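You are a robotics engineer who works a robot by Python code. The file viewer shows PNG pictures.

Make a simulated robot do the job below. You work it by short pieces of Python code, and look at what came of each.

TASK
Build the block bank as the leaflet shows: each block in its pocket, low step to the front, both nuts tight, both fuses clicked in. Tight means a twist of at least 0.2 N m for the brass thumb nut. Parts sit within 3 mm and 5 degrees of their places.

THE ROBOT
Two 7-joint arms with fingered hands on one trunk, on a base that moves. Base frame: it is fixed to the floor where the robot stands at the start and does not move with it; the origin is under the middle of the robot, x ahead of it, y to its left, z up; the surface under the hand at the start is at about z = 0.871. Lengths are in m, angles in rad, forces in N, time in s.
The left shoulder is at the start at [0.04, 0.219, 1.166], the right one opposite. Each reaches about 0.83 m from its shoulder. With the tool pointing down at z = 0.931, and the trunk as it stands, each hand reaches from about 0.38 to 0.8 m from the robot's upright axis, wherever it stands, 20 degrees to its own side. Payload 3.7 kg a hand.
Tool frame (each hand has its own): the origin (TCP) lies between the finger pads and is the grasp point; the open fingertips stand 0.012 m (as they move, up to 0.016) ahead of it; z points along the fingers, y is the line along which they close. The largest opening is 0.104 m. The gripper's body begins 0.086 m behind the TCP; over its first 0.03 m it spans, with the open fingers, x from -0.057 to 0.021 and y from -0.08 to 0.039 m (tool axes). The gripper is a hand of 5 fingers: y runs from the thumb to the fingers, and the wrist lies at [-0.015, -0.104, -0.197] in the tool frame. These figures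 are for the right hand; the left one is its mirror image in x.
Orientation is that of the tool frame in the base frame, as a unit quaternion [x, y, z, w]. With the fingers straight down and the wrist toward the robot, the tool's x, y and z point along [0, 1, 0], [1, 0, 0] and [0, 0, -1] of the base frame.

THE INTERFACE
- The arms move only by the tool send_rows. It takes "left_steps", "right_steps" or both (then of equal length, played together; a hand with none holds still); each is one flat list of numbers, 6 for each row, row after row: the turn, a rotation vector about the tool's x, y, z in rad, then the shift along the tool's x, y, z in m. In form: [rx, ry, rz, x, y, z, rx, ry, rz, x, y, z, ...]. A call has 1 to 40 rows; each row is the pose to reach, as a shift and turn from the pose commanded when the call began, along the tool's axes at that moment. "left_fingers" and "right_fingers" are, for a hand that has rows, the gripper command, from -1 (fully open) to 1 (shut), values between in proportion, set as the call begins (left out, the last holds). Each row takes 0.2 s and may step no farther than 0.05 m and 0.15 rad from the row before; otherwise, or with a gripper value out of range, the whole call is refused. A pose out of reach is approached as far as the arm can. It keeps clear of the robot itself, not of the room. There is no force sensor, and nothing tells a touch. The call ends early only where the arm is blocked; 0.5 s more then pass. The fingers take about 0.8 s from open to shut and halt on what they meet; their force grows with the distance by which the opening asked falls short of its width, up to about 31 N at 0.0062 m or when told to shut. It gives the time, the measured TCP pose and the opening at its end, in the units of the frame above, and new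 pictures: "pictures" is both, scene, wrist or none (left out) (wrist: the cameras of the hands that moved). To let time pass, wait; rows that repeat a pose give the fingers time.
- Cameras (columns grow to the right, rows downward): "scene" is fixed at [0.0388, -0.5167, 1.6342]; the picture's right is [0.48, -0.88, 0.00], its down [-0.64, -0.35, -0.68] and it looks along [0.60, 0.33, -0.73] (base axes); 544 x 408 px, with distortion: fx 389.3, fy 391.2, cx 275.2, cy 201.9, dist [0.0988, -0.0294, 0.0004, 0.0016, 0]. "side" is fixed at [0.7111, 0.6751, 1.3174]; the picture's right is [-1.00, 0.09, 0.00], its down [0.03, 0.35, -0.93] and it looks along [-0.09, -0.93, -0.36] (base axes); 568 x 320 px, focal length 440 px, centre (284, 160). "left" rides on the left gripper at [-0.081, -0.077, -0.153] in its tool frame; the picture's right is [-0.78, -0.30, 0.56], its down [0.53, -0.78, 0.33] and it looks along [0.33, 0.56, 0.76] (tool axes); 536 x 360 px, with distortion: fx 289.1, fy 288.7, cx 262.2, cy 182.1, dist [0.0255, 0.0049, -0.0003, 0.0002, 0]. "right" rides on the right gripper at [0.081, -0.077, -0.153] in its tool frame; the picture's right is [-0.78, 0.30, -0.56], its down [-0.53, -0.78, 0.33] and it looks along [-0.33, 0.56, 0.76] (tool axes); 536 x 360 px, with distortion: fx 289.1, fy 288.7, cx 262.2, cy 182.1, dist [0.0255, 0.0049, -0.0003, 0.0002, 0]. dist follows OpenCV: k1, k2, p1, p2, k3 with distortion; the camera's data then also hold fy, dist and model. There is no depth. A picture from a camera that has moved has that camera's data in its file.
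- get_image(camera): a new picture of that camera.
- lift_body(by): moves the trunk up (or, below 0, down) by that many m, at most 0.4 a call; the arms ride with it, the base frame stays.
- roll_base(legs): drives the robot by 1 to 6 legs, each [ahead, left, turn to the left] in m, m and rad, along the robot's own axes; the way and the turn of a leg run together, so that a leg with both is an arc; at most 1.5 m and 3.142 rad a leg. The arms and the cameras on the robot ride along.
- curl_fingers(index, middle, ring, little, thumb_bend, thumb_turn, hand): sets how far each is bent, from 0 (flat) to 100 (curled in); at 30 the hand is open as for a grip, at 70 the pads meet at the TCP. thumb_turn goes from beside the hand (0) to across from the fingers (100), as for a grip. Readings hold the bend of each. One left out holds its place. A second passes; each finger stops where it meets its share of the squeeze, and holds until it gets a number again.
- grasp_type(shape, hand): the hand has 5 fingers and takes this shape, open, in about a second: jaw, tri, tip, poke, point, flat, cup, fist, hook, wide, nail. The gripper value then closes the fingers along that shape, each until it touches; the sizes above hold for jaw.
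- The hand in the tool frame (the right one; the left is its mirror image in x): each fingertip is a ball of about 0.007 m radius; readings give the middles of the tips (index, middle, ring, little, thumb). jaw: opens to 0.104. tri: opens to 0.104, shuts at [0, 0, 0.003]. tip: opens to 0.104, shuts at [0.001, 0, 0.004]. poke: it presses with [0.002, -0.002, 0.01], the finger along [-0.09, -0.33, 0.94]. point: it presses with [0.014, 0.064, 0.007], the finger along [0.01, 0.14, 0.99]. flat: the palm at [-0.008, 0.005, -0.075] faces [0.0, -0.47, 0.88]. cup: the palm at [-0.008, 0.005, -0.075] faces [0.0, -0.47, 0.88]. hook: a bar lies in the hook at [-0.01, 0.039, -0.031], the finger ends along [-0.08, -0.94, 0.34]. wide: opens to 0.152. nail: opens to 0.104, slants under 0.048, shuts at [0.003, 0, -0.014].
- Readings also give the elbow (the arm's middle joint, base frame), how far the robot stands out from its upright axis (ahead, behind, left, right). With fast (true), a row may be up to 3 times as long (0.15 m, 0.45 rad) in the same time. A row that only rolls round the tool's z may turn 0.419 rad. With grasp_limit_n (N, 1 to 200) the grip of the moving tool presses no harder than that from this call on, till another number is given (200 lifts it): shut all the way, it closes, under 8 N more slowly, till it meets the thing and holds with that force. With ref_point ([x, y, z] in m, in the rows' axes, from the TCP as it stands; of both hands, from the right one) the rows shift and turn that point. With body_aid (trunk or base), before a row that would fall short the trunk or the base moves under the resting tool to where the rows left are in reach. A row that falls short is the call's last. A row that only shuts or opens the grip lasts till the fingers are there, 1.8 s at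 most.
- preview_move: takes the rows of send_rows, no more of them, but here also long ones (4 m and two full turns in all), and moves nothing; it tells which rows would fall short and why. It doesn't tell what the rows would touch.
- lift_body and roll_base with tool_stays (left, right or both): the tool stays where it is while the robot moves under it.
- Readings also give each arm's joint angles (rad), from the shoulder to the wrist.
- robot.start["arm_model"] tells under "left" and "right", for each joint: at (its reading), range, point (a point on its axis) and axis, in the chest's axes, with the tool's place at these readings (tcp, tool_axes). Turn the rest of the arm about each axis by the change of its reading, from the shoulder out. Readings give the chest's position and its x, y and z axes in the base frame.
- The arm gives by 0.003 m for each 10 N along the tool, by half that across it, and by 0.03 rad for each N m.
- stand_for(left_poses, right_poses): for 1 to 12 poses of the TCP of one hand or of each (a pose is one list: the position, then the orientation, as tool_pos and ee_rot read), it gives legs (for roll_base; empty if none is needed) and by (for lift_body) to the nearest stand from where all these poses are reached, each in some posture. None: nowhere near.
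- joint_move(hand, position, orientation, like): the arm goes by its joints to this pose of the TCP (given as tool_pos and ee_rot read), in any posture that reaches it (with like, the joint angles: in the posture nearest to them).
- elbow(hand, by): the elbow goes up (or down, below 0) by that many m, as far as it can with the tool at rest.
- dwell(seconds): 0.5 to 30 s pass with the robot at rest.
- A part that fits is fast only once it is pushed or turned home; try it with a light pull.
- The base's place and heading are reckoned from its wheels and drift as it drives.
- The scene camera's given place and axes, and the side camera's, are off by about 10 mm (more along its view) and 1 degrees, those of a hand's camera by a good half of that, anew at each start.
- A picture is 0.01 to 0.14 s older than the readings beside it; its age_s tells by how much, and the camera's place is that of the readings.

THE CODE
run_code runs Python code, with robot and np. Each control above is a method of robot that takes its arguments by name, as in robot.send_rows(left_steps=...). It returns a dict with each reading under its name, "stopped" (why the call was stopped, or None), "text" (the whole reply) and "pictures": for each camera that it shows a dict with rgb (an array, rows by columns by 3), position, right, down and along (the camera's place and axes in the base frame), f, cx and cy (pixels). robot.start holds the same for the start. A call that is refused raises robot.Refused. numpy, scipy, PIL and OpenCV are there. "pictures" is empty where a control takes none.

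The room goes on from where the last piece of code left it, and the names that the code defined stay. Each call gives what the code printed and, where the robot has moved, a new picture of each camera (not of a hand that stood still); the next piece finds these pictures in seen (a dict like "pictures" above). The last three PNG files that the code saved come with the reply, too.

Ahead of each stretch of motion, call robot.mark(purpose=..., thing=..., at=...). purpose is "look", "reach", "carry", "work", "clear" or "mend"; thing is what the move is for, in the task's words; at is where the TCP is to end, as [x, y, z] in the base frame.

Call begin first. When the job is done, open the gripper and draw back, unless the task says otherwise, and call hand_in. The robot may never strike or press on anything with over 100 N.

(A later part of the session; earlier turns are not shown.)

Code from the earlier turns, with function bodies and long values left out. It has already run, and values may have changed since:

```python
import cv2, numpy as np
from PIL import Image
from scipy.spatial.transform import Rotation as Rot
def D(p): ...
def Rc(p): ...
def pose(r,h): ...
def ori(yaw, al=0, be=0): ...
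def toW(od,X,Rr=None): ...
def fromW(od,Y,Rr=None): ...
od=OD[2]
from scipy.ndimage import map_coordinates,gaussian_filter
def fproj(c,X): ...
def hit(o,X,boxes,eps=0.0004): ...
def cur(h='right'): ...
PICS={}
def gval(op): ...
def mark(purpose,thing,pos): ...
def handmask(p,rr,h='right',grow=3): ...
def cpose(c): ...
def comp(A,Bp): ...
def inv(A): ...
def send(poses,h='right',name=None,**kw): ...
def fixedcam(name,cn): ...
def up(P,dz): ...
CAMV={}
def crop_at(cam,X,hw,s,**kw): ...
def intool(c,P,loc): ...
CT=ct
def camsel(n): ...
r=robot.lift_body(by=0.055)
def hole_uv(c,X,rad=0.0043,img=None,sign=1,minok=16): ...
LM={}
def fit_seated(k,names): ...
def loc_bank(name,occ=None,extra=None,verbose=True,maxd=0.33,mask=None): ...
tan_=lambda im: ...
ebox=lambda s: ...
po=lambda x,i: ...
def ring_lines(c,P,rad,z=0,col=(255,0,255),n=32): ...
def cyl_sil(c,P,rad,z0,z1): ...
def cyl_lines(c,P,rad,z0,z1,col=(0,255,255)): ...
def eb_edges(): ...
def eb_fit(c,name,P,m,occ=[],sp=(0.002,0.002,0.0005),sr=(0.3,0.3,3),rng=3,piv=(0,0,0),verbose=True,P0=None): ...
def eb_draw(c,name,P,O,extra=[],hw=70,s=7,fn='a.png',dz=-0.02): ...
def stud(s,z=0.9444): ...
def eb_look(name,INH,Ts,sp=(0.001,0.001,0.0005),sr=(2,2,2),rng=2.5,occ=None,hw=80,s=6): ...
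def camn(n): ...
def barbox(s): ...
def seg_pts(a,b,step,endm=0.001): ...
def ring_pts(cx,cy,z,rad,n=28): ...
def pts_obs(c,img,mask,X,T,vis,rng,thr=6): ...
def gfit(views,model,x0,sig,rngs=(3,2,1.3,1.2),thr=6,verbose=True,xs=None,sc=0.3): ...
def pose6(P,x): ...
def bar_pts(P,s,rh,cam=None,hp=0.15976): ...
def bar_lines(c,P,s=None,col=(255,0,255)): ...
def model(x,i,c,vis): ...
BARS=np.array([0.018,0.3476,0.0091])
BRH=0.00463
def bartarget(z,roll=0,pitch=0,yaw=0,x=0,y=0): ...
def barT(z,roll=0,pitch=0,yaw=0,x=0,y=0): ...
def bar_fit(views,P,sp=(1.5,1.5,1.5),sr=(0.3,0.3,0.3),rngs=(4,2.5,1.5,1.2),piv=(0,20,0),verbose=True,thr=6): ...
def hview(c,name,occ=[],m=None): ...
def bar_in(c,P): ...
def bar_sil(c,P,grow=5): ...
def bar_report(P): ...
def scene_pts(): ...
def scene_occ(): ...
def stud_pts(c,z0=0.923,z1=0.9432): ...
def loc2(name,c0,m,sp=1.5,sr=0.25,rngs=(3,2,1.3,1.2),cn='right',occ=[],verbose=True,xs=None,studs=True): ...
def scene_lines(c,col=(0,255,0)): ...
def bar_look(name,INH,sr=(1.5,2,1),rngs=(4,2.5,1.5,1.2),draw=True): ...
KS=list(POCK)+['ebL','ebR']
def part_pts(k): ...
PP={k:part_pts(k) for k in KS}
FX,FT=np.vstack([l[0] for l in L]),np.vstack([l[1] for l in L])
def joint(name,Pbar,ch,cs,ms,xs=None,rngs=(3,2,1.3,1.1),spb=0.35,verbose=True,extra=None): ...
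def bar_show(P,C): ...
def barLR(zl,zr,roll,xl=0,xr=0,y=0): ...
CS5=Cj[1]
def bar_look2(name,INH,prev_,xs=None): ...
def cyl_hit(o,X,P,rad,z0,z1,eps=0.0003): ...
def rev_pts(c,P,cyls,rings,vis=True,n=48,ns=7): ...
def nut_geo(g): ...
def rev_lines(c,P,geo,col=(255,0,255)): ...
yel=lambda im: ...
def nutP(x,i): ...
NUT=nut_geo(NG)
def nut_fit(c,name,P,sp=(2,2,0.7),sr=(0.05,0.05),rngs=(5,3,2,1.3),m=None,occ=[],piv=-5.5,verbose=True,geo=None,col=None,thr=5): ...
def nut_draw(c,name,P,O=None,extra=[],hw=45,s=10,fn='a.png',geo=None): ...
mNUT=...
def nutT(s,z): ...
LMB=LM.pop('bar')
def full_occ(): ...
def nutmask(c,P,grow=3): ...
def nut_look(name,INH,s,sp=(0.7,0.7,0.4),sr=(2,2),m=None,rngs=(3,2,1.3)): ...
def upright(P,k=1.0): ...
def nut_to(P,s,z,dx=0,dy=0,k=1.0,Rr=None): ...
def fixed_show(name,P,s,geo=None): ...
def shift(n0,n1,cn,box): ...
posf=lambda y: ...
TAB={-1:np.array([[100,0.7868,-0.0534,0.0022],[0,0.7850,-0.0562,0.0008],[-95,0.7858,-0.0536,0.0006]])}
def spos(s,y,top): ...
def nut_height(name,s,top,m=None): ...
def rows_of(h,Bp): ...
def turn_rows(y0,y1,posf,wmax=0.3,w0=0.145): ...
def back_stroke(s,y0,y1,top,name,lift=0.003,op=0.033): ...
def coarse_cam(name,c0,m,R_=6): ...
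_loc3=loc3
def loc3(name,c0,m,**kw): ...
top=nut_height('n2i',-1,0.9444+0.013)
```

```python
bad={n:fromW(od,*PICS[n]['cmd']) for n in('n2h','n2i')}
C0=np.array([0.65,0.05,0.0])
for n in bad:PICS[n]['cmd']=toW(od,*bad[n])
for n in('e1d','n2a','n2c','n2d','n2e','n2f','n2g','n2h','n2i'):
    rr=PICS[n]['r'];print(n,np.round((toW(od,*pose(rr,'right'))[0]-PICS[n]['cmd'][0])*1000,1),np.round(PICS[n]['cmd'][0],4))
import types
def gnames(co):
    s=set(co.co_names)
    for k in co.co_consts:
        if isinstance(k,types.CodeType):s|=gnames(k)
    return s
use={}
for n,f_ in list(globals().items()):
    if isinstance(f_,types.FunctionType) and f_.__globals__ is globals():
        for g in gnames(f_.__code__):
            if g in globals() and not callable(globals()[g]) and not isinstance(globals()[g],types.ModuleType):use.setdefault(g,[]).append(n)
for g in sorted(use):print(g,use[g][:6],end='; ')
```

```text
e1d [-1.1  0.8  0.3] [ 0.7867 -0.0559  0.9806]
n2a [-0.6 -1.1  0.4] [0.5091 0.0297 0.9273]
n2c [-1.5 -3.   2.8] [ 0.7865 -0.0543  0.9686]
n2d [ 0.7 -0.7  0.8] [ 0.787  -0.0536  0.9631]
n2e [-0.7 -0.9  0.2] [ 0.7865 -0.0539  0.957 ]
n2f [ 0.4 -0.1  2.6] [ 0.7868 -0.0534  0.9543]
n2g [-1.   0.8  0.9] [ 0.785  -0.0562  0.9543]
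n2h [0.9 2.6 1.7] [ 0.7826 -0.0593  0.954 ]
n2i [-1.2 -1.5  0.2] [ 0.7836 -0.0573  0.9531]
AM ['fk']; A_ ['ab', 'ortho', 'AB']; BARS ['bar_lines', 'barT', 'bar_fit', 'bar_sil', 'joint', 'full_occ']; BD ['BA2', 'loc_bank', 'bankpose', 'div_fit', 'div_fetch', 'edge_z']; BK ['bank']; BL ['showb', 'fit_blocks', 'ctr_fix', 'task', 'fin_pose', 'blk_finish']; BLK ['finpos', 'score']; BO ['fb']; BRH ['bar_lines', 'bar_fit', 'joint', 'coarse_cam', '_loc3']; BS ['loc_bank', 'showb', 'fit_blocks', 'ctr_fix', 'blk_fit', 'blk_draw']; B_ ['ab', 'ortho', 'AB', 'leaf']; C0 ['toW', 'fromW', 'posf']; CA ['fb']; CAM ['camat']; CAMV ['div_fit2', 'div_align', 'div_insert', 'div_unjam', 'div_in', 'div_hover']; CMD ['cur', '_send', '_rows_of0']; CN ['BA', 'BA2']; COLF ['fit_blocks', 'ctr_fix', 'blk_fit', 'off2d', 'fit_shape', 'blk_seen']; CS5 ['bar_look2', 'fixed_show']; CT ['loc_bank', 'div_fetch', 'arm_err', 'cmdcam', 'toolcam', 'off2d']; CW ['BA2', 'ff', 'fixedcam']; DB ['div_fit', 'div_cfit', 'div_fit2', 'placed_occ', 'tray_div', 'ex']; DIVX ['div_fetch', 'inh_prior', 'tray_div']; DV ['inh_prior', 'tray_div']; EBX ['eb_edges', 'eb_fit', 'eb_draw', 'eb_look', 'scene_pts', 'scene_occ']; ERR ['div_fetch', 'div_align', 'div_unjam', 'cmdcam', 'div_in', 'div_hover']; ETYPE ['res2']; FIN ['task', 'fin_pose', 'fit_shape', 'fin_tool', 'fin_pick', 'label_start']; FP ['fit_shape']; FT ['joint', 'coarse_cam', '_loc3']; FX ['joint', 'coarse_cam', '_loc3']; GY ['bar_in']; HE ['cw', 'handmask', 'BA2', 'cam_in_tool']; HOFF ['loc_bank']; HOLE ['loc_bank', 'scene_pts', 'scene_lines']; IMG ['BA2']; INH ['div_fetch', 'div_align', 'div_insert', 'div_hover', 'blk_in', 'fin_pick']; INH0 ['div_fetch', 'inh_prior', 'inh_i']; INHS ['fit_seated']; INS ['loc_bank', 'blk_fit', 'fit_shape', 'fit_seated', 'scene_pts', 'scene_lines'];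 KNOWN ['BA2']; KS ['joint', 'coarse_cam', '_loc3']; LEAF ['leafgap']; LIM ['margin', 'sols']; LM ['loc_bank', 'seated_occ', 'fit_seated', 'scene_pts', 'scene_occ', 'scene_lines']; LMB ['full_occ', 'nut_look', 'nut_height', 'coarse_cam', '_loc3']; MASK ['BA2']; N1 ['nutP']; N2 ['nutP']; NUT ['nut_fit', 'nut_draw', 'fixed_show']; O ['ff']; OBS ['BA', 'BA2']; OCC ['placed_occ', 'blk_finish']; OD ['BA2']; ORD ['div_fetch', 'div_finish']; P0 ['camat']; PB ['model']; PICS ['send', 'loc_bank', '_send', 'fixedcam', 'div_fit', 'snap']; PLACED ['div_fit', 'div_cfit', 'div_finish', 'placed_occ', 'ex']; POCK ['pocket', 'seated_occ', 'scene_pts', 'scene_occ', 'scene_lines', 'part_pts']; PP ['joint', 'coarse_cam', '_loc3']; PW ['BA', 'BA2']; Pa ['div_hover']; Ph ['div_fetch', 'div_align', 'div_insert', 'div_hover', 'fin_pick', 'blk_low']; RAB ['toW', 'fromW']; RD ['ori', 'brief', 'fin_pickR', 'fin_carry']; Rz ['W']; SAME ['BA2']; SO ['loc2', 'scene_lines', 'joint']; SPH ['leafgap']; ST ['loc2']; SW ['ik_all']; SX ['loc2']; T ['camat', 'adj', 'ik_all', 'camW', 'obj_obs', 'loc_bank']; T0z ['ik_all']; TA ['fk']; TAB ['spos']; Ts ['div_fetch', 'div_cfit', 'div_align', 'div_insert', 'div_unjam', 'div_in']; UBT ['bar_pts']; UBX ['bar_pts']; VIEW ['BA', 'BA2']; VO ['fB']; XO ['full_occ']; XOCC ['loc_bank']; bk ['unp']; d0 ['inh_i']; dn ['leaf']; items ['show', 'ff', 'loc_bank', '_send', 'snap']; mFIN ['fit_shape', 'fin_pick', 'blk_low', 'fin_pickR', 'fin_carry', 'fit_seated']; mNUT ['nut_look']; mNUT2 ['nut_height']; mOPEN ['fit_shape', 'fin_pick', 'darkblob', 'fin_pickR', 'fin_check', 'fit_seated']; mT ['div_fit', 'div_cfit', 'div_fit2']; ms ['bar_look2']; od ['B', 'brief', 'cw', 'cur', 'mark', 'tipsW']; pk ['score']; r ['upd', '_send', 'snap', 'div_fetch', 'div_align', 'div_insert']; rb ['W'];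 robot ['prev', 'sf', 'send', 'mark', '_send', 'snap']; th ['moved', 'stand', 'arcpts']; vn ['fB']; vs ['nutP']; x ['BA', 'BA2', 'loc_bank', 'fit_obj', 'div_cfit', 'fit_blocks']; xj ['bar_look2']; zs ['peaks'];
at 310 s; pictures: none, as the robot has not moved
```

```python
for n in('n2h','n2i'):CAMV.pop(n,None)
top=nut_height('n2i',-1,0.9444+0.0143)
TAB[-1]=np.array([[100,0.7868,-0.0532,0.0024],[0,0.7850,-0.0562,0.0008],[-95,0.7846,-0.0545,0.0005]])
PITCH=0.00125
def work_stroke(s,y0,y1,top,name,limit=8,wmax=0.30,press=0.0003,pre=None):
    f=lambda y:spos(s,y,top-(press+PITCH*(y0-y)/360)*min(1,(y0-y)/20))
    S0=(spos(s,y0,top),ori(y0));first=[S0] if np.linalg.norm(cur()[0]-S0[0])>0.0012 else []
    rows=first+[S0 if first else cur()]+turn_rows(y0,y1,f,wmax);mark('work','brass nut',rows[-1][0]);send(rows,fing=1,limit=limit,name=name)
    c=camsel(name);P,O=nut_fit(c,name,(comp(cpose(c),inv(CT))[0]+ori(y1).apply([0.0006,0.001,-0.002]),Rot.identity()),sp=(1.5,1.5,0.7),sr=(1,1),m=mNUT,verbose=False);print('   held in tool',intool(c,P,[0,0,-0.0055]),[r['right_fingertips'][i] for i in(0,1,4)])
work_stroke(-1,100,-95,top,'n2j')
back_stroke(-1,-95,100,top-0.0007,'n2k');top=nut_height('n2k',-1,top-0.0007)
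```

```text
coarse [ 0.   -2.25  2.  ]
gfit n [933] mad [0.15]
loc3 corr [ 0.13 -2.64  3.29 -0.26  0.12 -0.08] sd [0.18 0.27 0.57] bar [ 0.43  0.05  0.86 -0.07]
gfit n [112] mad [0.48]
d [ 0.27 -0.53  0.14 -0.14  0.12] sd [0.14 0.19 0.3  0.28 0.28]
nut top above stud top [ 0.28 -0.52 14.44] in tool [-4.05  5.45  3.11] arm err [-0.46 -3.39  3.41]
t 312.9 rows 15 W [ 0.7845 -0.0556  0.9538] err mm [-0.1 -1.1 -1.8] deg [ 0.22  0.14 -0.63] gap 0.0201 q [2.428, 0.88, 2.224, 1.346, 2.515, -0.89, 2.08] chest 1.2212
   held in tool [ 1.47 -0.47  2.9 ] [[0.0089, 0.0154, 0.0042], [-0.0094, 0.013, 0.0035], [0.0008, -0.0189, 0.002]]
t 316.4 rows 12 W [ 0.7864 -0.0523  0.9533] err mm [-0.4  0.9 -0.6] deg [ 0.03 -0.11  0.1 ] gap 0.0346 q [2.192, 1.292, 1.906, 0.712, 1.124, 1.649, 0.686] chest 1.2195
coarse [-0.75 -1.5   0.  ]
gfit n [1030] mad [0.17]
loc3 corr [-0.65 -2.67  2.49 -0.34  0.22  0.12] sd [0.15 0.22 0.51] bar [ 0.51  0.06  0.88 -0.07]
gfit n [101] mad [0.42]
d [ 0.32 -0.51  0.15 -0.06 -0.02] sd [0.13 0.19 0.32 0.28 0.29]
nut top above stud top [ 0.32 -0.51 13.9 ] in tool [-0.41  0.66  3.33] arm err [-0.85 -2.18  2.19]
at 316 s; pictures: scene, right, side, a.png, b.png
```

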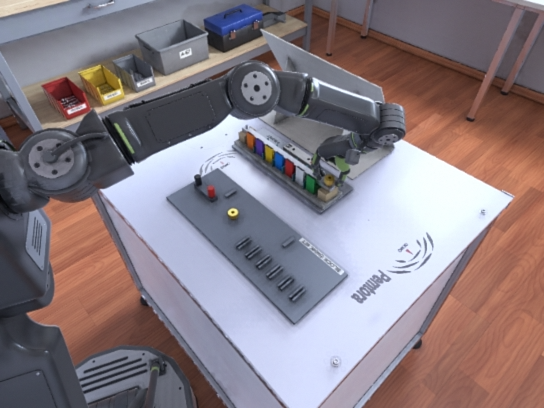

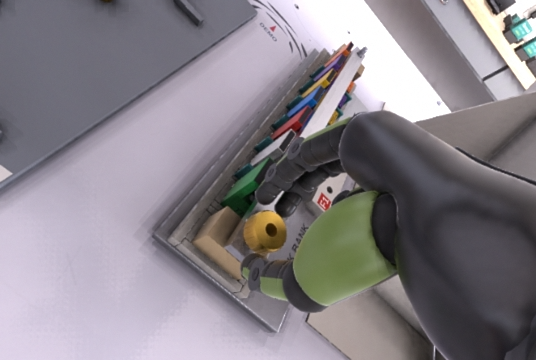

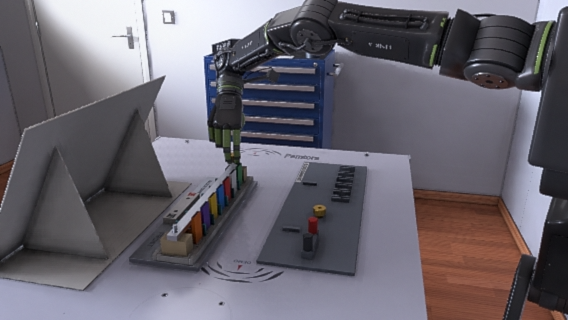

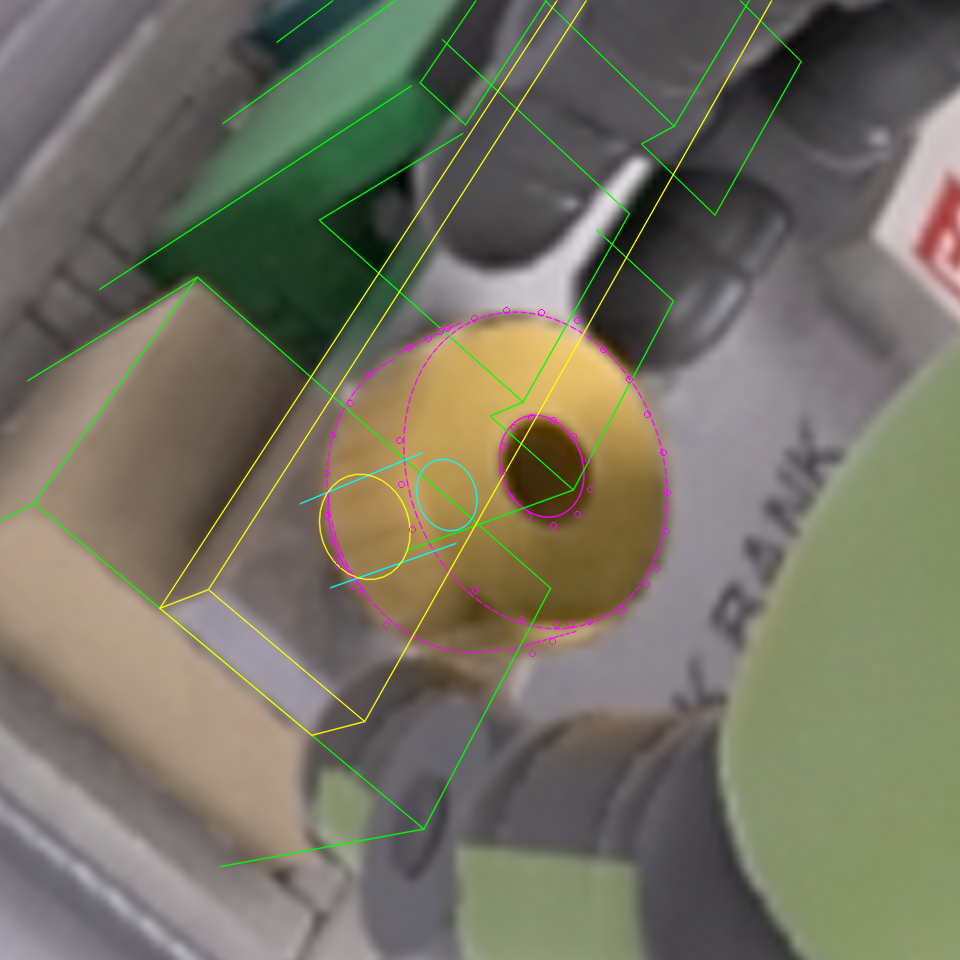

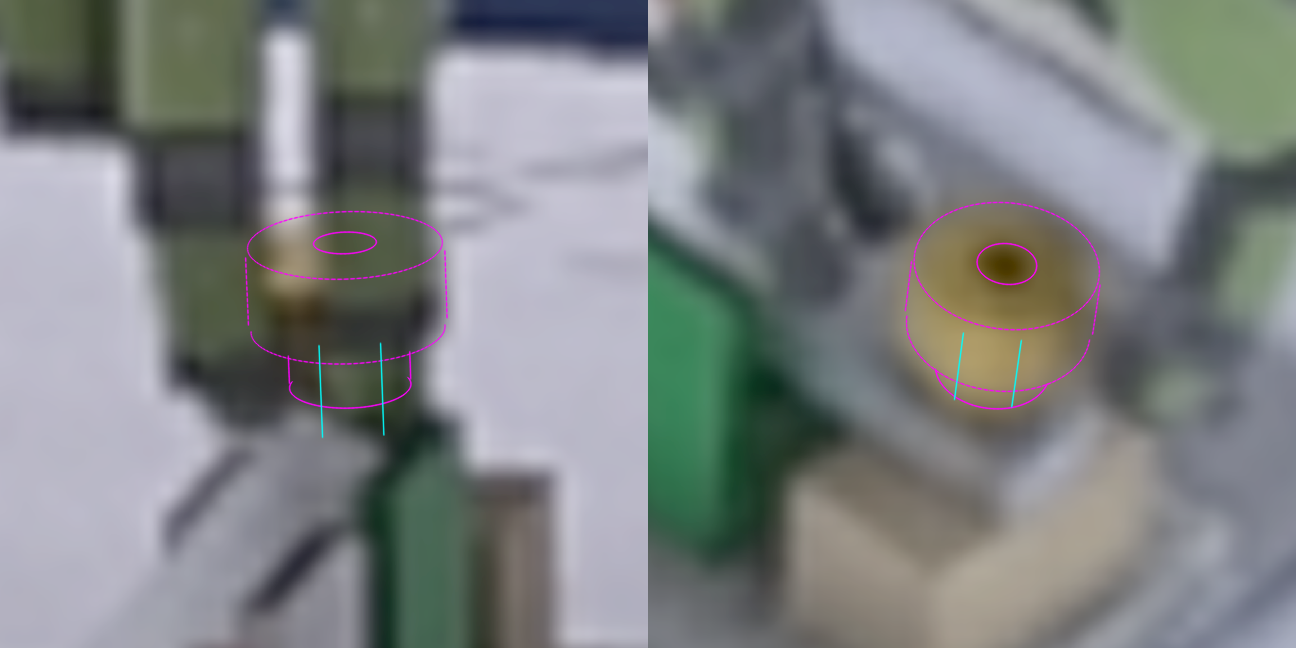

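```python
def hole_z(name,s,top):
    c=dict(CAMV[name],rgb=PICS[name]['right']['rgb']);h=hole_uv(c,stud(s,top)[0],0.0041,minok=12)
    if h is None:return None
    q0,q1=fproj(c,np.array([stud(s,top)[0],stud(s,top+0.001)[0]]));d=q1-q0;t=(h[0]-q0)@d/(d@d);return round((top-0.9444)*1000+t,2),round(float(np.cross(np.r_[d,0],np.r_[h[0]-q0,0])[2]/np.linalg.norm(d)),2)
def scene_z(name,s,top):
    c=fixedcam(name,'scene');q0,q1=fproj(c,np.array([stud(s,top)[0],stud(s,top+0.001)[0]]));g=c['rgb'].astype(float).mean(2);yy,xx=np.mgrid[:408,:544];q=q0.copy()
    for it in range(5):
        rr=np.hypot(xx-q[0],(yy-q[1])*1.25);bg=np.median(g[(rr>2.6)&(rr<3.8)]);w=np.clip(bg-g,0,None)*np.exp(-(rr/2.4)**4);q=np.array([(w*xx).sum(),(w*yy).sum()])/w.sum()
    d=q1-q0;return round((top-0.9444)*1000+(q-q0)@d/(d@d),2)
print([(n,hole_z(n,-1,0.9585),scene_z(n,-1,0.9585)) for n in('n2i','n2k')])
LOG=[]
def cycle(s,y0,y1,top,tag,**kw):
    work_stroke(s,y0,y1,top,tag+'w',**kw);t=top-PITCH*(y0-y1)/360
    back_stroke(s,y1,y0,t,tag+'b');t2=nut_height(tag+'b',s,t);hz=hole_z(tag+'b',s,t2);LOG.append((tag,round((t2-0.9444)*1000,2),hz,scene_z(tag+'b',s,t2)));print('==>',LOG[-1])
    if abs(t2-t)>0.0015:raise RuntimeError('unexpected height')
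    return 0.5*(t+t2)
for i in range(3,7):top=cycle(-1,100,-95,top,'R%d'%i)
```

```text
[('n2i', (np.float64(14.32), 1.23), np.float64(13.82)), ('n2k', (np.float64(13.93), 1.75), np.float64(13.49))]
t 320.1 rows 14 W [ 0.7828 -0.0536  0.9543] err mm [-1.8  0.9 -0.7] deg [-0.25  0.2  -0.51] gap 0.0174 q [2.403, 0.869, 2.224, 1.347, 2.536, -0.885, 2.075] chest 1.2188
   held in tool [1.27 0.37 2.41] [[0.0091, 0.0151, 0.004], [-0.0091, 0.0138, 0.0046], [0.001, -0.0192, 0.0037]]
t 323.6 rows 12 W [ 0.7879 -0.0524  0.9547] err mm [1.1 0.8 1.3] deg [-0.39  0.14 -0.13] gap 0.034 q [2.149, 1.292, 1.92, 0.693, 1.148, 1.662, 0.7] chest 1.2201
coarse [ 0.  -1.5  0. ]
gfit n [1056] mad [0.17]
loc3 corr [ 0.36 -2.13  1.9  -0.41  0.08  0.06] sd [0.15 0.21 0.49] bar [ 0.38  0.01  0.84 -0.09]
gfit n [103] mad [0.4]
d [ 0.14 -0.48 -0.18 -0.04  0.04] sd [0.13 0.19 0.33 0.28 0.28]
nut top above stud top [ 0.15 -0.48 13.04] in tool [1.56 0.61 4.03] arm err [ 0.91 -1.74  2.55]
==> ('R3', np.float64(13.04), (np.float64(12.99), 1.32), np.float64(13.19))
t 327.3 rows 14 W [ 0.7834 -0.0547  0.9553] err mm [-1.2 -0.2  1. ] deg [-0.26  0.32 -0.15] gap 0.0187 q [2.403, 0.867, 2.224, 1.354, 2.534, -0.878, 2.073] chest 1.2195
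   held in tool [2.17 0.78 3.54] [[0.0087, 0.0154, 0.005], [-0.009, 0.0129, 0.0036], [0.0011, -0.0183, 0.0034]]
t 330.7 rows 12 W [ 0.7865 -0.0522  0.9537] err mm [-0.3  1.   1. ] deg [-0.28  0.17  0.33] gap 0.0347 q [2.21, 1.295, 1.913, 0.698, 1.094, 1.644, 0.7] chest 1.2193
coarse [-0.75 -1.5   0.  ]
gfit n [1024] mad [0.17]
loc3 corr [ 0.   -1.63  2.09 -0.41  0.27  0.01] sd [0.15 0.23 0.52] bar [ 0.34  0.05  0.85 -0.11]
gfit n [100] mad [0.39]
d [ 0.17 -0.36 -0.14 -0.2   0.15] sd [0.13 0.19 0.32 0.28 0.29]
nut top above stud top [ 0.19 -0.34 12.32] in tool [ 0.56 -0.06  4.06] arm err [-0.15 -1.13  2.62]
==> ('R4', np.float64(12.32), (np.float64(12.27), 1.27), np.float64(11.89))
t 335.0 rows 14 W [ 0.7839 -0.0571  0.9542] err mm [-0.7 -2.6  0.7] deg [-0.02  0.23 -0.04] gap 0.0184 q [2.402, 0.871, 2.222, 1.354, 2.536, -0.869, 2.07] chest 1.2224
   held in tool [ 2.49 -0.87  3.01] [[0.0098, 0.0145, 0.0045], [-0.0085, 0.0122, 0.0035], [0.001, -0.0198, 0.0019]]
t 338.5 rows 12 W [ 0.7865 -0.0538  0.9512] err mm [-0.3 -0.6 -0.7] deg [0.   0.   0.21] gap 0.0323 q [2.135, 1.297, 1.932, 0.695, 1.152, 1.663, 0.689] chest 1.2199
coarse [0. 0. 0.]
gfit n [1004] mad [0.16]
loc3 corr [ 0.23 -1.59  2.25 -0.25  0.29  0.17] sd [0.15 0.23 0.5 ] bar [ 0.42 -0.07  0.92 -0.07]
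gfit n [103] mad [0.45]
d [ 0.29 -0.48  0.01 -0.08  0.03] sd [0.13 0.19 0.32 0.28 0.28]
nut top above stud top [ 0.29 -0.47 11.72] in tool [0.6  0.55 3.2 ] arm err [ 0.11 -1.87  1.91]
==> ('R5', np.float64(11.72), (np.float64(11.79), 1.65), np.float64(11.67))
t 342.2 rows 14 W [ 0.7829 -0.0566  0.9537] err mm [-1.7 -2.1  0.9] deg [ 0.    0.   -0.51] gap 0.0169 q [2.402, 0.873, 2.224, 1.351, 2.536, -0.874, 2.079] chest 1.2202
   held in tool [ 2.12 -0.2   2.8 ] [[0.0089, 0.0149, 0.0037], [-0.0088, 0.0132, 0.004], [0.0018, -0.0185, 0.0031]]
t 345.7 rows 12 W [ 0.7865 -0.0524  0.9517] err mm [-0.3  0.8  0.5] deg [-0.19  0.31  0.1 ] gap 0.0338 q [2.203, 1.299, 1.918, 0.696, 1.1, 1.648, 0.703] chest 1.2187
coarse [-0.75 -1.5   2.  ]
gfit n [1032] mad [0.17]
loc3 corr [ 0.07 -2.12  3.66 -0.28  0.43  0.25] sd [0.15 0.21 0.51] bar [ 0.47 -0.03  0.88 -0.06]
gfit n [105] mad [0.37]
d [ 0.22 -0.44  0.14 -0.15  0.14] sd [0.13 0.19 0.32 0.28 0.28]
nut top above stud top [ 0.23 -0.42 11.18] in tool [0.52 0.44 5.06] arm err [-0.03 -1.71  3.9 ]
==> ('R6', np.float64(11.18), (np.float64(11.17), 1.63), np.float64(10.92))
at 346 s; pictures: scene, side, a.png, b.png
```

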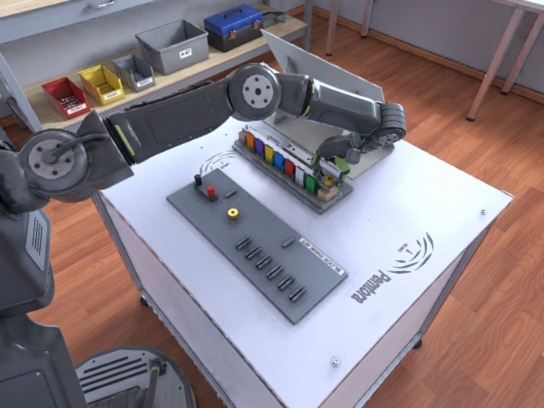

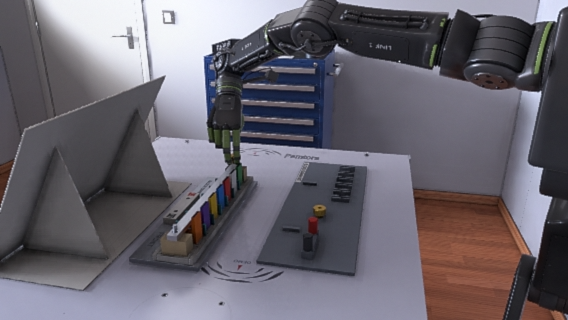

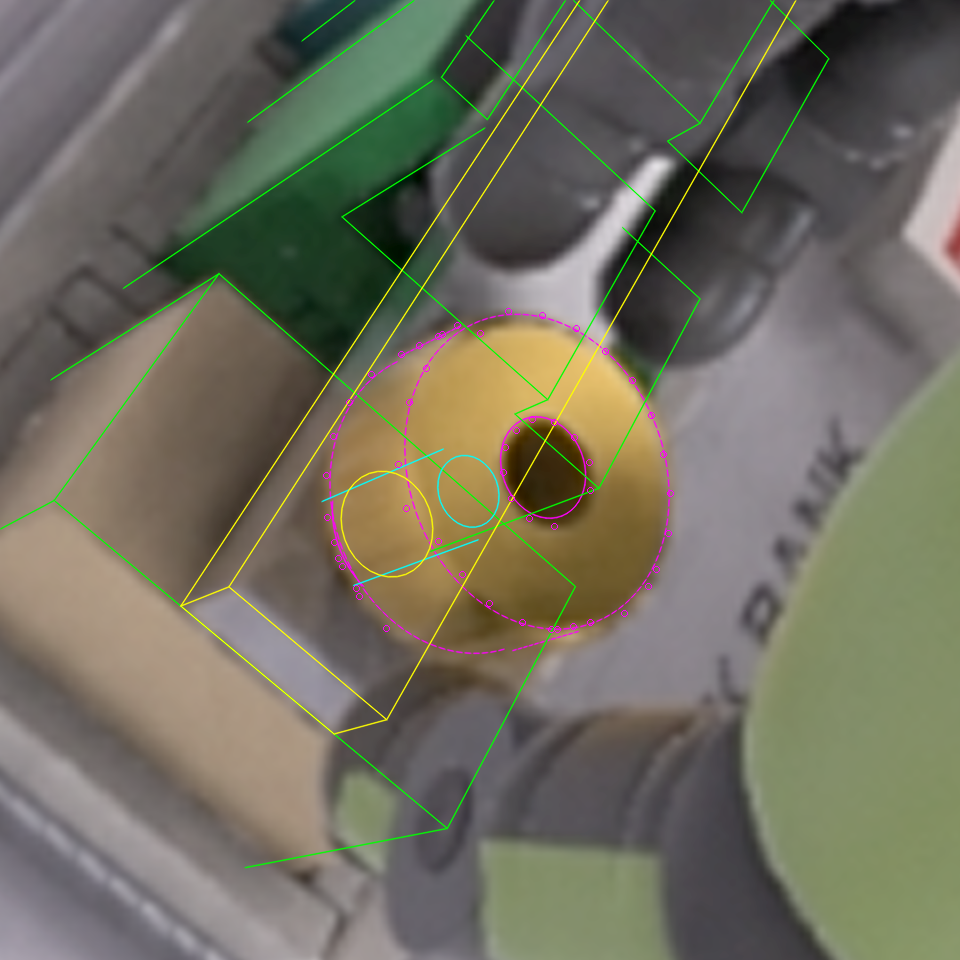

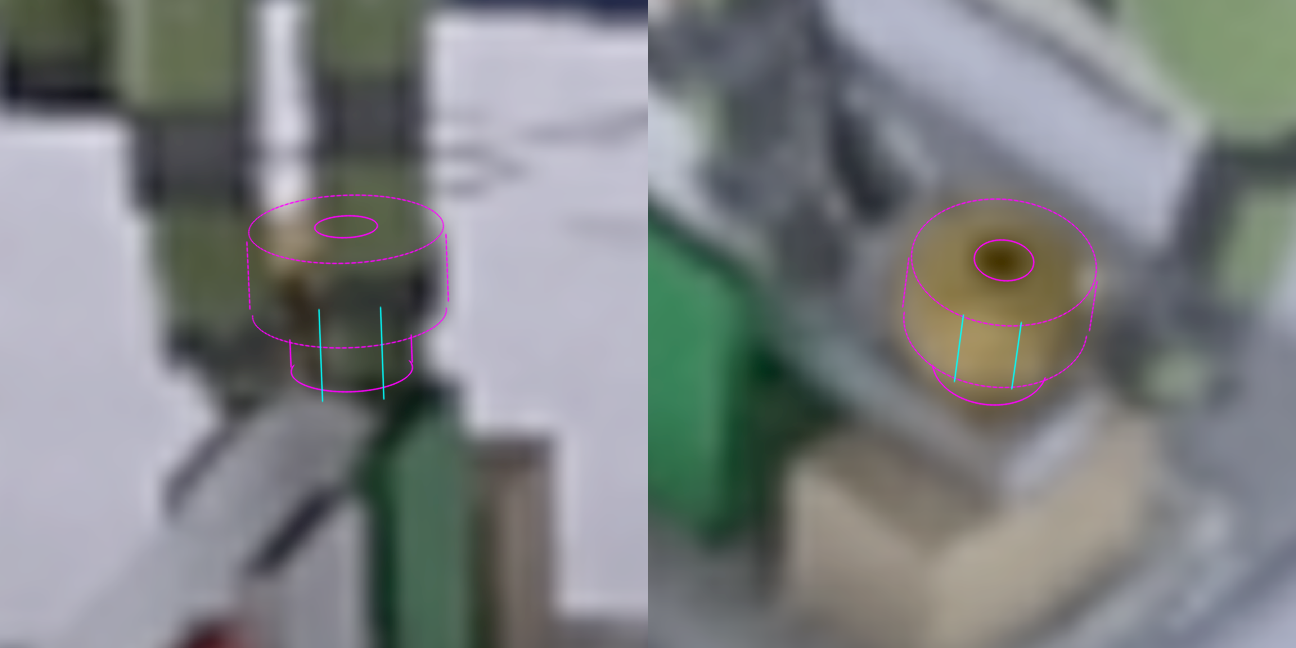

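```python
TAB[-1]=np.array([[100,0.7868,-0.0532,0.0020],[0,0.7850,-0.0560,0.0002],[-95,0.7856,-0.0538,0.0]])
def cycle(s,y0,y1,y2,top,tag,**kw):
    work_stroke(s,y0,y1,top,tag+'w',**kw);t=top-PITCH*(y0-y1)/360
    back_stroke(s,y1,y2,t,tag+'b',lift=0.0045,op=0.031);t2=nut_height(tag+'b',s,t);hz=hole_z(tag+'b',s,t2);LOG.append((tag,round((t2-0.9444)*1000,2),hz,scene_z(tag+'b',s,t2)));print('==>',LOG[-1])
    if abs(t2-t)>0.0015:raise RuntimeError('unexpected height')
    return 0.5*(t+t2)
top=cycle(-1,100,-97,90,top,'R7')
for i in(8,9,10):top=cycle(-1,90,-97,90,top,'R%d'%i)
```

```text
t 349.8 rows 14 W [ 0.7826 -0.0554  0.9524] err mm [-3.  -1.7 -0.3] deg [-0.36  0.2  -0.6 ] gap 0.018 q [2.396, 0.888, 2.241, 1.321, 2.539, -0.918, 2.094] chest 1.2205
   held in tool [ 1.84 -0.14  3.18] [[0.0086, 0.0151, 0.0041], [-0.008, 0.0137, 0.004], [-0.0003, -0.0186, 0.0029]]
t 353.2 rows 12 W [ 0.7864 -0.0529  0.9515] err mm [-0.1  0.8  0.2] deg [-0.26  0.19  0.2 ] gap 0.0319 q [2.173, 1.234, 1.841, 0.848, 1.265, 1.588, 0.735] chest 1.22
coarse [ 0.   -0.75  2.  ]
gfit n [1061] mad [0.15]
loc3 corr [ 0.42 -0.13  1.4  -0.21  0.04  0.04] sd [0.16 0.21 0.45] bar [ 0.45  0.65  0.9  -0.1 ]
gfit n [101] mad [0.31]
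d [-0.1  -0.01 -0.11 -0.13  0.08] sd [0.15 0.17 0.32 0.28 0.28]
nut top above stud top [-0.09  0.   10.31] in tool [ 1.04 -0.72  3.59] arm err [0.35 0.29 1.52]
==> ('R7', np.float64(10.31), (np.float64(10.57), 0.57), np.float64(9.47))
t 356.7 rows 13 W [ 0.7831 -0.056   0.9518] err mm [-2.5 -2.3 -0.2] deg [-0.48  0.19 -0.49] gap 0.0166 q [2.389, 0.881, 2.236, 1.323, 2.55, -0.908, 2.087] chest 1.2201
   held in tool [ 1.36 -1.01  3.18] [[0.0098, 0.0133, 0.0047], [-0.0091, 0.0128, 0.0038], [0.0005, -0.0205, 0.0032]]
t 360.2 rows 12 W [ 0.7855 -0.0544  0.9516] err mm [-1.1 -0.7  1. ] deg [-0.47  0.05  0.42] gap 0.0325 q [2.159, 1.234, 1.845, 0.846, 1.274, 1.592, 0.735] chest 1.2201
coarse [1.5  0.75 0.  ]
gfit n [1054] mad [0.15]
loc3 corr [ 1.14  0.27  1.95 -0.17  0.07 -0.07] sd [0.17 0.22 0.46] bar [ 0.45  0.73  0.9  -0.1 ]
gfit n [104] mad [0.34]
d [-0.18  0.04  0.01 -0.22  0.14] sd [0.15 0.17 0.32 0.28 0.28]
nut top above stud top [-0.16  0.06  9.73] in tool [ 1.39 -0.31  4.41] arm err [ 0.62 -0.07  2.46]
==> ('R8', np.float64(9.73), (np.float64(9.9), 0.37), np.float64(9.22))
t 363.7 rows 13 W [ 0.7843 -0.056   0.9535] err mm [-1.4 -2.3  2.1] deg [-0.24  0.09 -0.27] gap 0.0183 q [2.4, 0.876, 2.231, 1.33, 2.546, -0.906, 2.087] chest 1.2201
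   held in tool [ 1.04 -0.88  4.13] [[0.0099, 0.0143, 0.0038], [-0.0087, 0.0139, 0.0043], [0.0005, -0.0189, 0.0017]]
t 367.2 rows 12 W [ 0.7863 -0.0533  0.9511] err mm [-0.2  0.4  1.2] deg [-0.45 -0.07  0.31] gap 0.03 q [2.169, 1.23, 1.838, 0.859, 1.274, 1.588, 0.73] chest 1.2189
coarse [-0.75 -0.75  0.  ]
gfit n [1058] mad [0.15]
loc3 corr [-0.82 -1.59  2.83 -0.42  0.25 -0.04] sd [0.16 0.21 0.45] bar [ 0.64 -0.01  0.84 -0.03]
gfit n [104] mad [0.36]
d [ 0.27 -0.43  0.72 -0.2   0.34] sd [0.16 0.17 0.32 0.28 0.28]
nut top above stud top [ 0.31 -0.41  9.8 ] in tool [-0.62  0.55  4.65] arm err [-0.92 -1.37  3.43]
==> ('R9', np.float64(9.8), (np.float64(9.87), 1.54), np.float64(9.12))
t 370.7 rows 13 W [ 0.7826 -0.0545  0.9523] err mm [-3.1 -0.8  1.2] deg [-0.45 -0.15 -0.13] gap 0.0171 q [2.402, 0.881, 2.239, 1.333, 2.529, -0.902, 2.103] chest 1.2202
   held in tool [1.6  0.31 3.71] [[0.0099, 0.0148, 0.0044], [-0.0088, 0.0138, 0.0041], [0.0012, -0.018, 0.0029]]
t 374.2 rows 12 W [ 0.7866 -0.0545  0.9509] err mm [ 0.1 -0.8  1.3] deg [-0.47  0.05  0.08] gap 0.032 q [2.152, 1.236, 1.845, 0.848, 1.281, 1.592, 0.733] chest 1.2198
coarse [ 0.   -0.75  0.  ]
gfit n [1057] mad [0.14]
loc3 corr [ 0.33 -0.45  1.22 -0.23  0.11  0.07] sd [0.16 0.19 0.44] bar [ 0.48  0.74  0.96 -0.08]
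gfit n [105] mad [0.35]
d [-0.12  0.01  0.95 -0.18  0.25] sd [0.16 0.17 0.31 0.28 0.28]
nut top above stud top [-0.1   0.03  9.74] in tool [1.1  0.42 2.85] arm err [ 0.39 -0.83  1.85]
==> ('R10', np.float64(9.74), (np.float64(9.91), 0.4), np.float64(9.23))
at 374 s; pictures: scene, right, side, a.png, b.png
```

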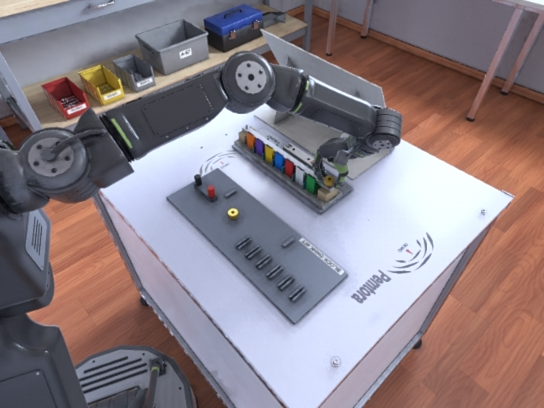

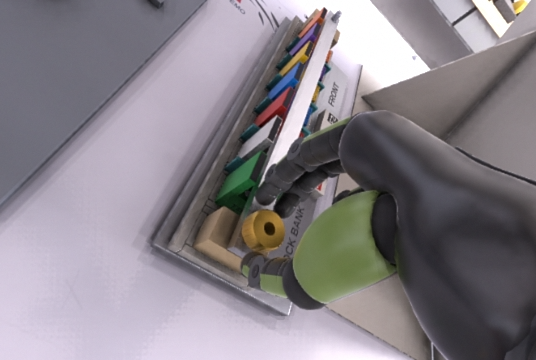

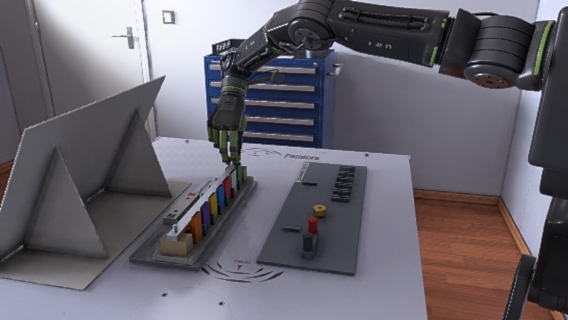

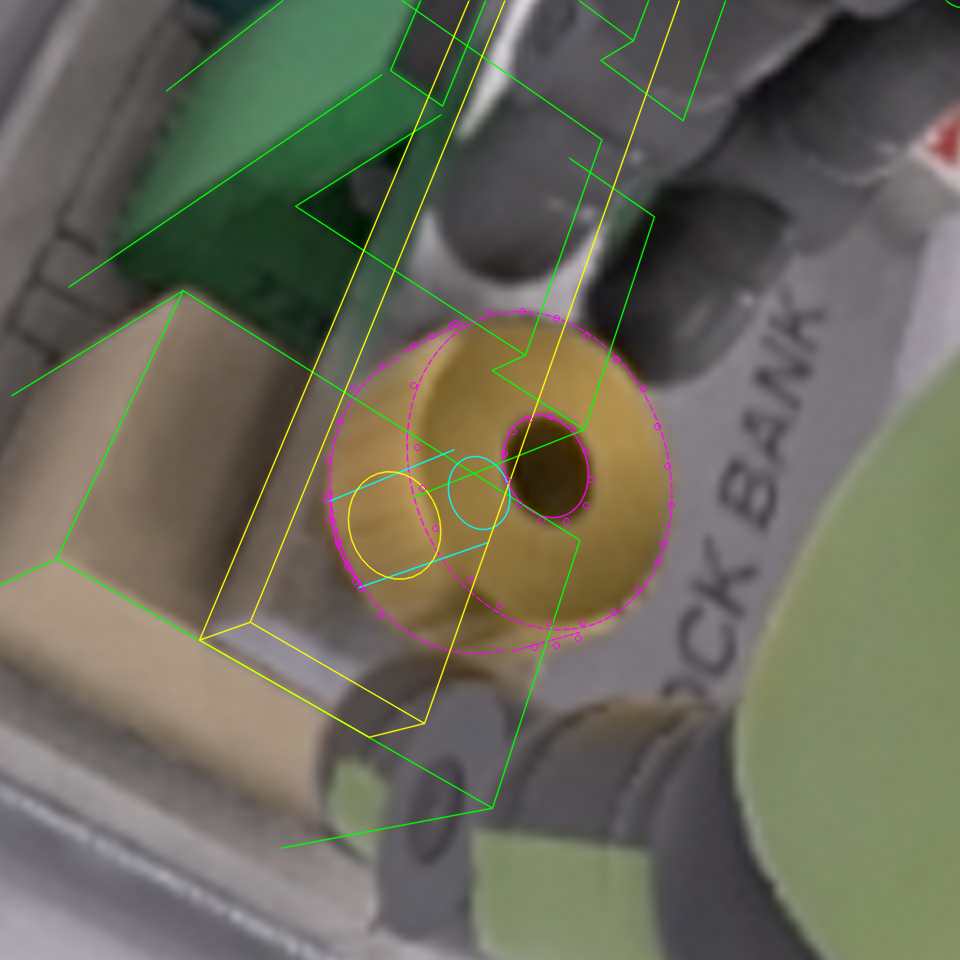

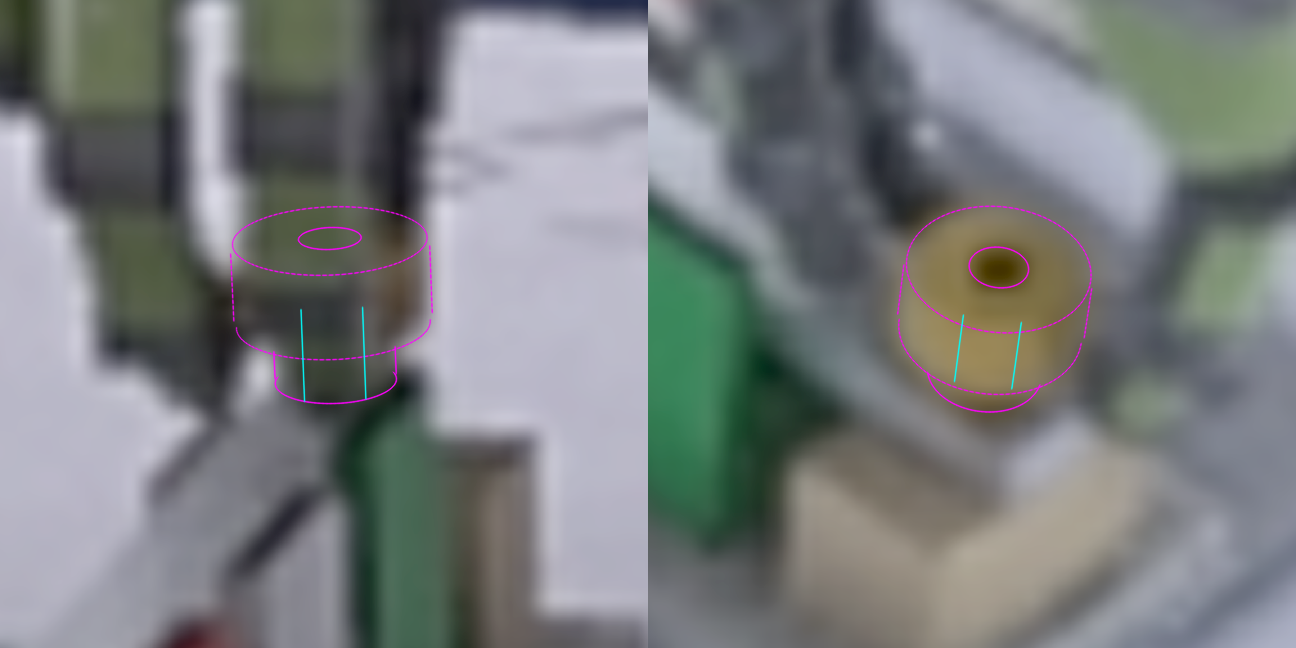

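```python
top=0.9444+0.00975
Pn_=(stud(-1,top)[0],Rot.identity())
ims=[]
for n in('n2g','n2a'):
    cs_=dict(CS5,rgb=PICS[n]['side']['rgb']);ims.append(crop_at(cs_,stud(-1,0.938)[0],14,18,grid=0,gain=0.7,lines=bar_lines(cs_,LMB)))
cs_=dict(CS5,rgb=PICS['R10b']['side']['rgb']);ims.append(crop_at(cs_,stud(1,0.93)[0],21,12,grid=0,gain=0.7,lines=bar_lines(cs_,LMB)+scene_lines(cs_)))
for n in('R10b','R10w','R9w'):
    c=camn(n);ims.append(crop_at(c,stud(-1,0.935)[0],42,6,grid=0,gain=0.6))
Image.fromarray(np.vstack([np.hstack(ims[:3]),np.hstack(ims[3:6])])).save('a.png')
sc_=[fixedcam(n,'scene') for n in('n2a','n2i','R6b','R10b')]
Image.fromarray(np.hstack([crop_at(c,stud(-1,0.938)[0],13,15,grid=0,gain=0.8) for c in sc_])).save('b.png')
```

```text
at 374 s; pictures: a.png, b.png
```

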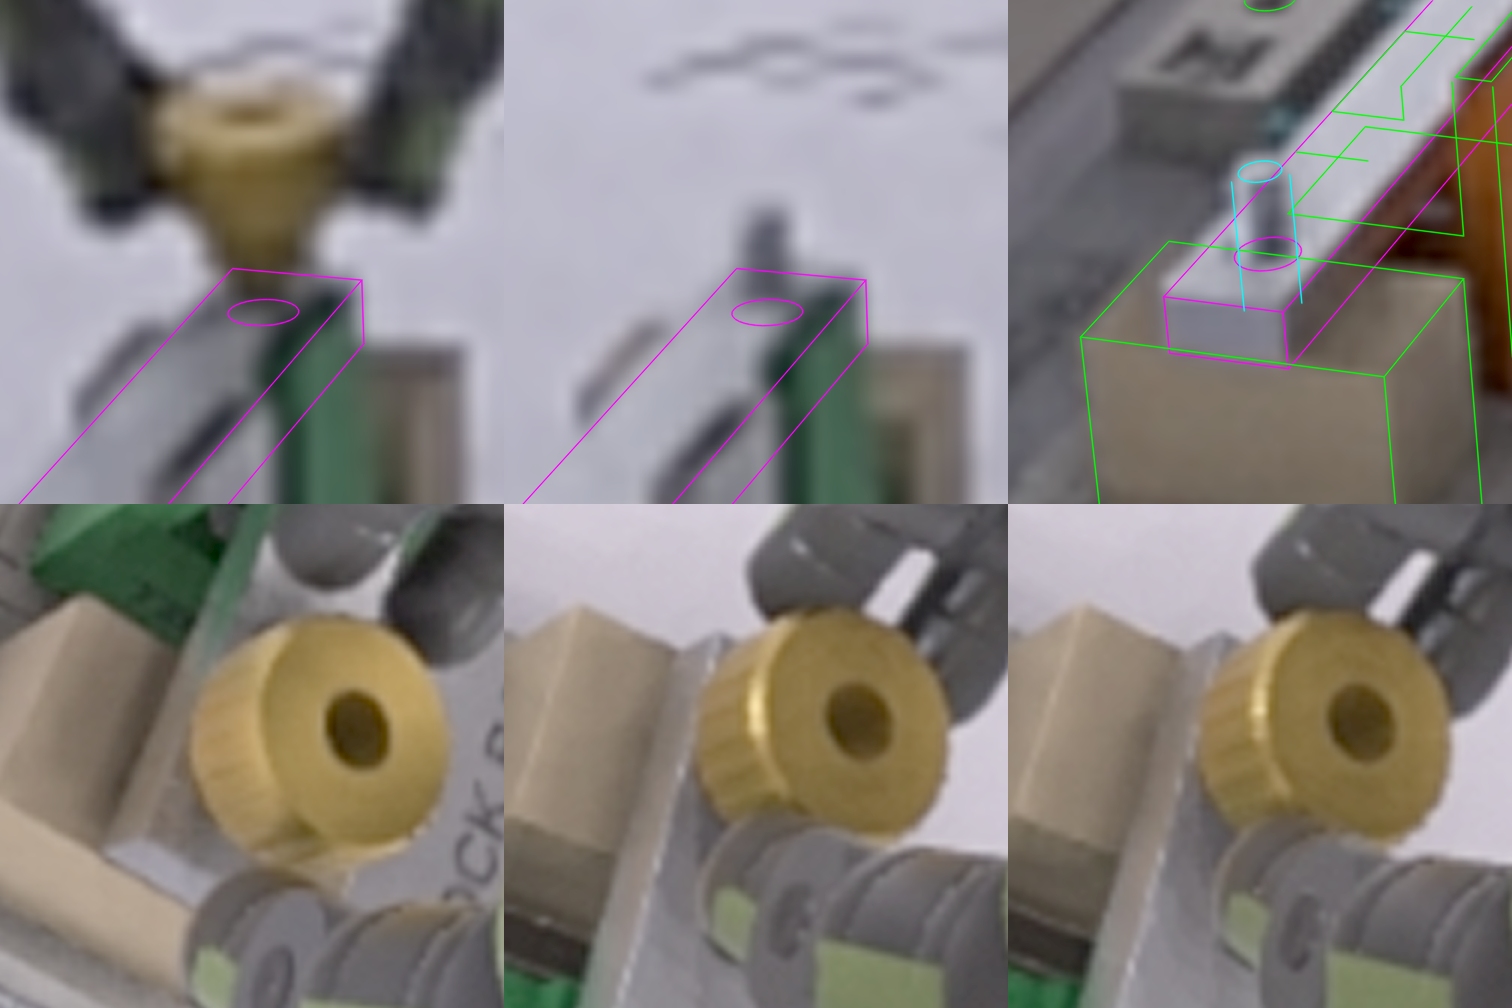

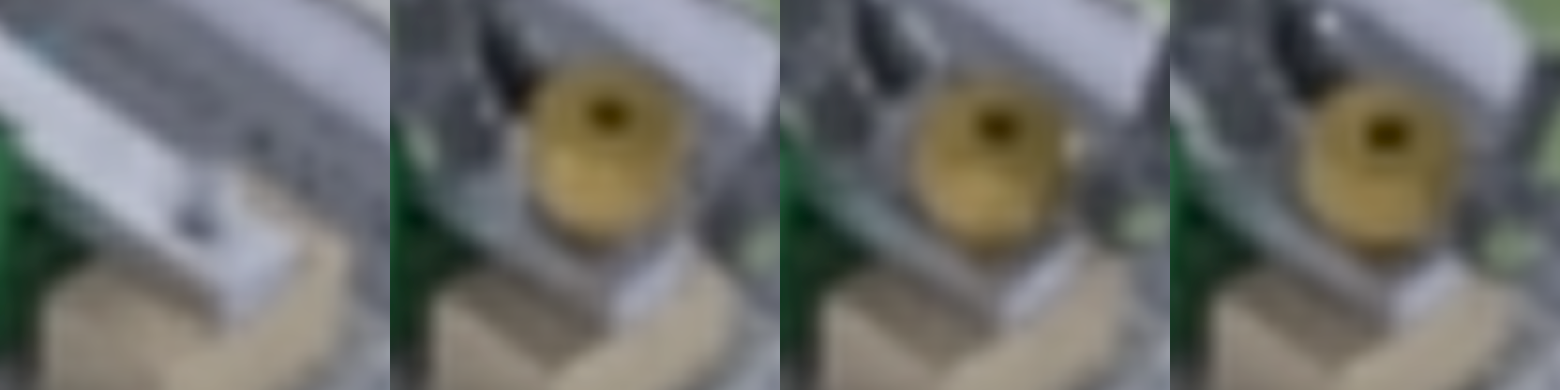

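```python
work_stroke(-1,90,0,top,'R11w',limit=20,wmax=0.2)
def twist(name,s,top):
    c0=camsel(name);P0=(stud(s,top)[0],Rot.identity());c,x=loc3(name,c0,handmask(PICS[name]['right'],PICS[name]['r'],grow=2)|nutmask(c0,P0,5));CAMV[name]=c
    T=comp(cpose(c),inv(CT));print('true rot err deg',np.round(np.degrees((T[1]*PICS[name]['cmd'][1].inv()).as_rotvec()),2),'reading',np.round(np.degrees((toW(od,*pose(PICS[name]['r'],'right'))[1]*PICS[name]['cmd'][1].inv()).as_rotvec()),2))
    P,O=nut_fit(c,name,P0,sp=(0.25,0.25,2),sr=(0.3,0.3),rngs=(4,2.5,1.5),m=mNUT);print('top',np.round((P[0]-stud(s)[0])*1000,2),hole_z(name,s,top),scene_z(name,s,top));return P
twist('n2g',-1,0.9444+0.0142);P=twist('R11w',-1,top)
ims=[]
for n in('n2g','R11w'):
    cs_=dict(CS5,rgb=PICS[n]['side']['rgb']);ims.append(crop_at(cs_,stud(-1,0.938)[0],14,18,grid=0,gain=0.7))
ims.append(crop_at(cs_,stud(-1,0.938)[0],14,18,grid=0,gain=0.7,lines=rev_lines(cs_,P,NUT)+bar_lines(cs_,up(LMB,0.0008),col=(255,255,0))))
for n in('n2g','R11w'):ims.append(crop_at(camn(n),stud(-1,0.945)[0],42,6,grid=0,gain=0.6))
ims.append(crop_at(fixedcam('R11w','scene'),stud(-1,0.938)[0],14,18,grid=0,gain=0.8))
Image.fromarray(np.vstack([np.hstack(ims[:3]),np.hstack(ims[3:6])])).save('a.png')
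```

```text
t 377.1 rows 10 W [ 0.7837 -0.0627  0.9507] err mm [-1.3 -6.7 -0.8] deg [-0.48 -0.07 -0.61] gap 0.0123 q [2.241, 0.81, 1.808, 1.724, 2.04, 0.749, 1.318] chest 1.2199
   held in tool [-0.62 -1.02  3.71] [[0.0104, 0.0183, 0.005], [-0.0091, 0.0027, 0.0001], [-0.004, -0.0113, 0.0005]]
coarse [-0.75  0.75  0.  ]
gfit n [622] mad [0.19]
loc3 corr [ 0.12  1.03  1.24 -0.31 -0.21  0.51] sd [0.14 0.11 0.27] bar [ 0.7   0.    0.44 -0.19]
true rot err deg [-0.17 -0.31  0.62] reading [ 0.28 -0.21  0.21]
gfit n [101] mad [0.37]
d [-0.18 -0.08  0.02  0.05 -0.02] sd [0.17 0.16 0.31 0.28 0.28]
top [-0.18 -0.09 14.22] (np.float64(14.33), 0.25) 14.55
coarse [ 0. -3. -2.]
gfit n [577] mad [0.19]
loc3 corr [-0.83 -2.71  0.18 -0.8  -0.5  -0.21] sd [0.14 0.11 0.28] bar [ 0.54 -0.    0.33 -0.1 ]
true rot err deg [-1.03 -0.54 -0.52] reading [-0.48 -0.07 -0.61]
gfit n [111] mad [0.36]
d [-0.07 -0.07 -0.65  0.06  0.05] sd [0.17 0.15 0.32 0.28 0.28]
top [-0.06 -0.07  9.1 ] (np.float64(9.26), 0.27) 6.09
at 377 s; pictures: scene, right, side, a.png
```

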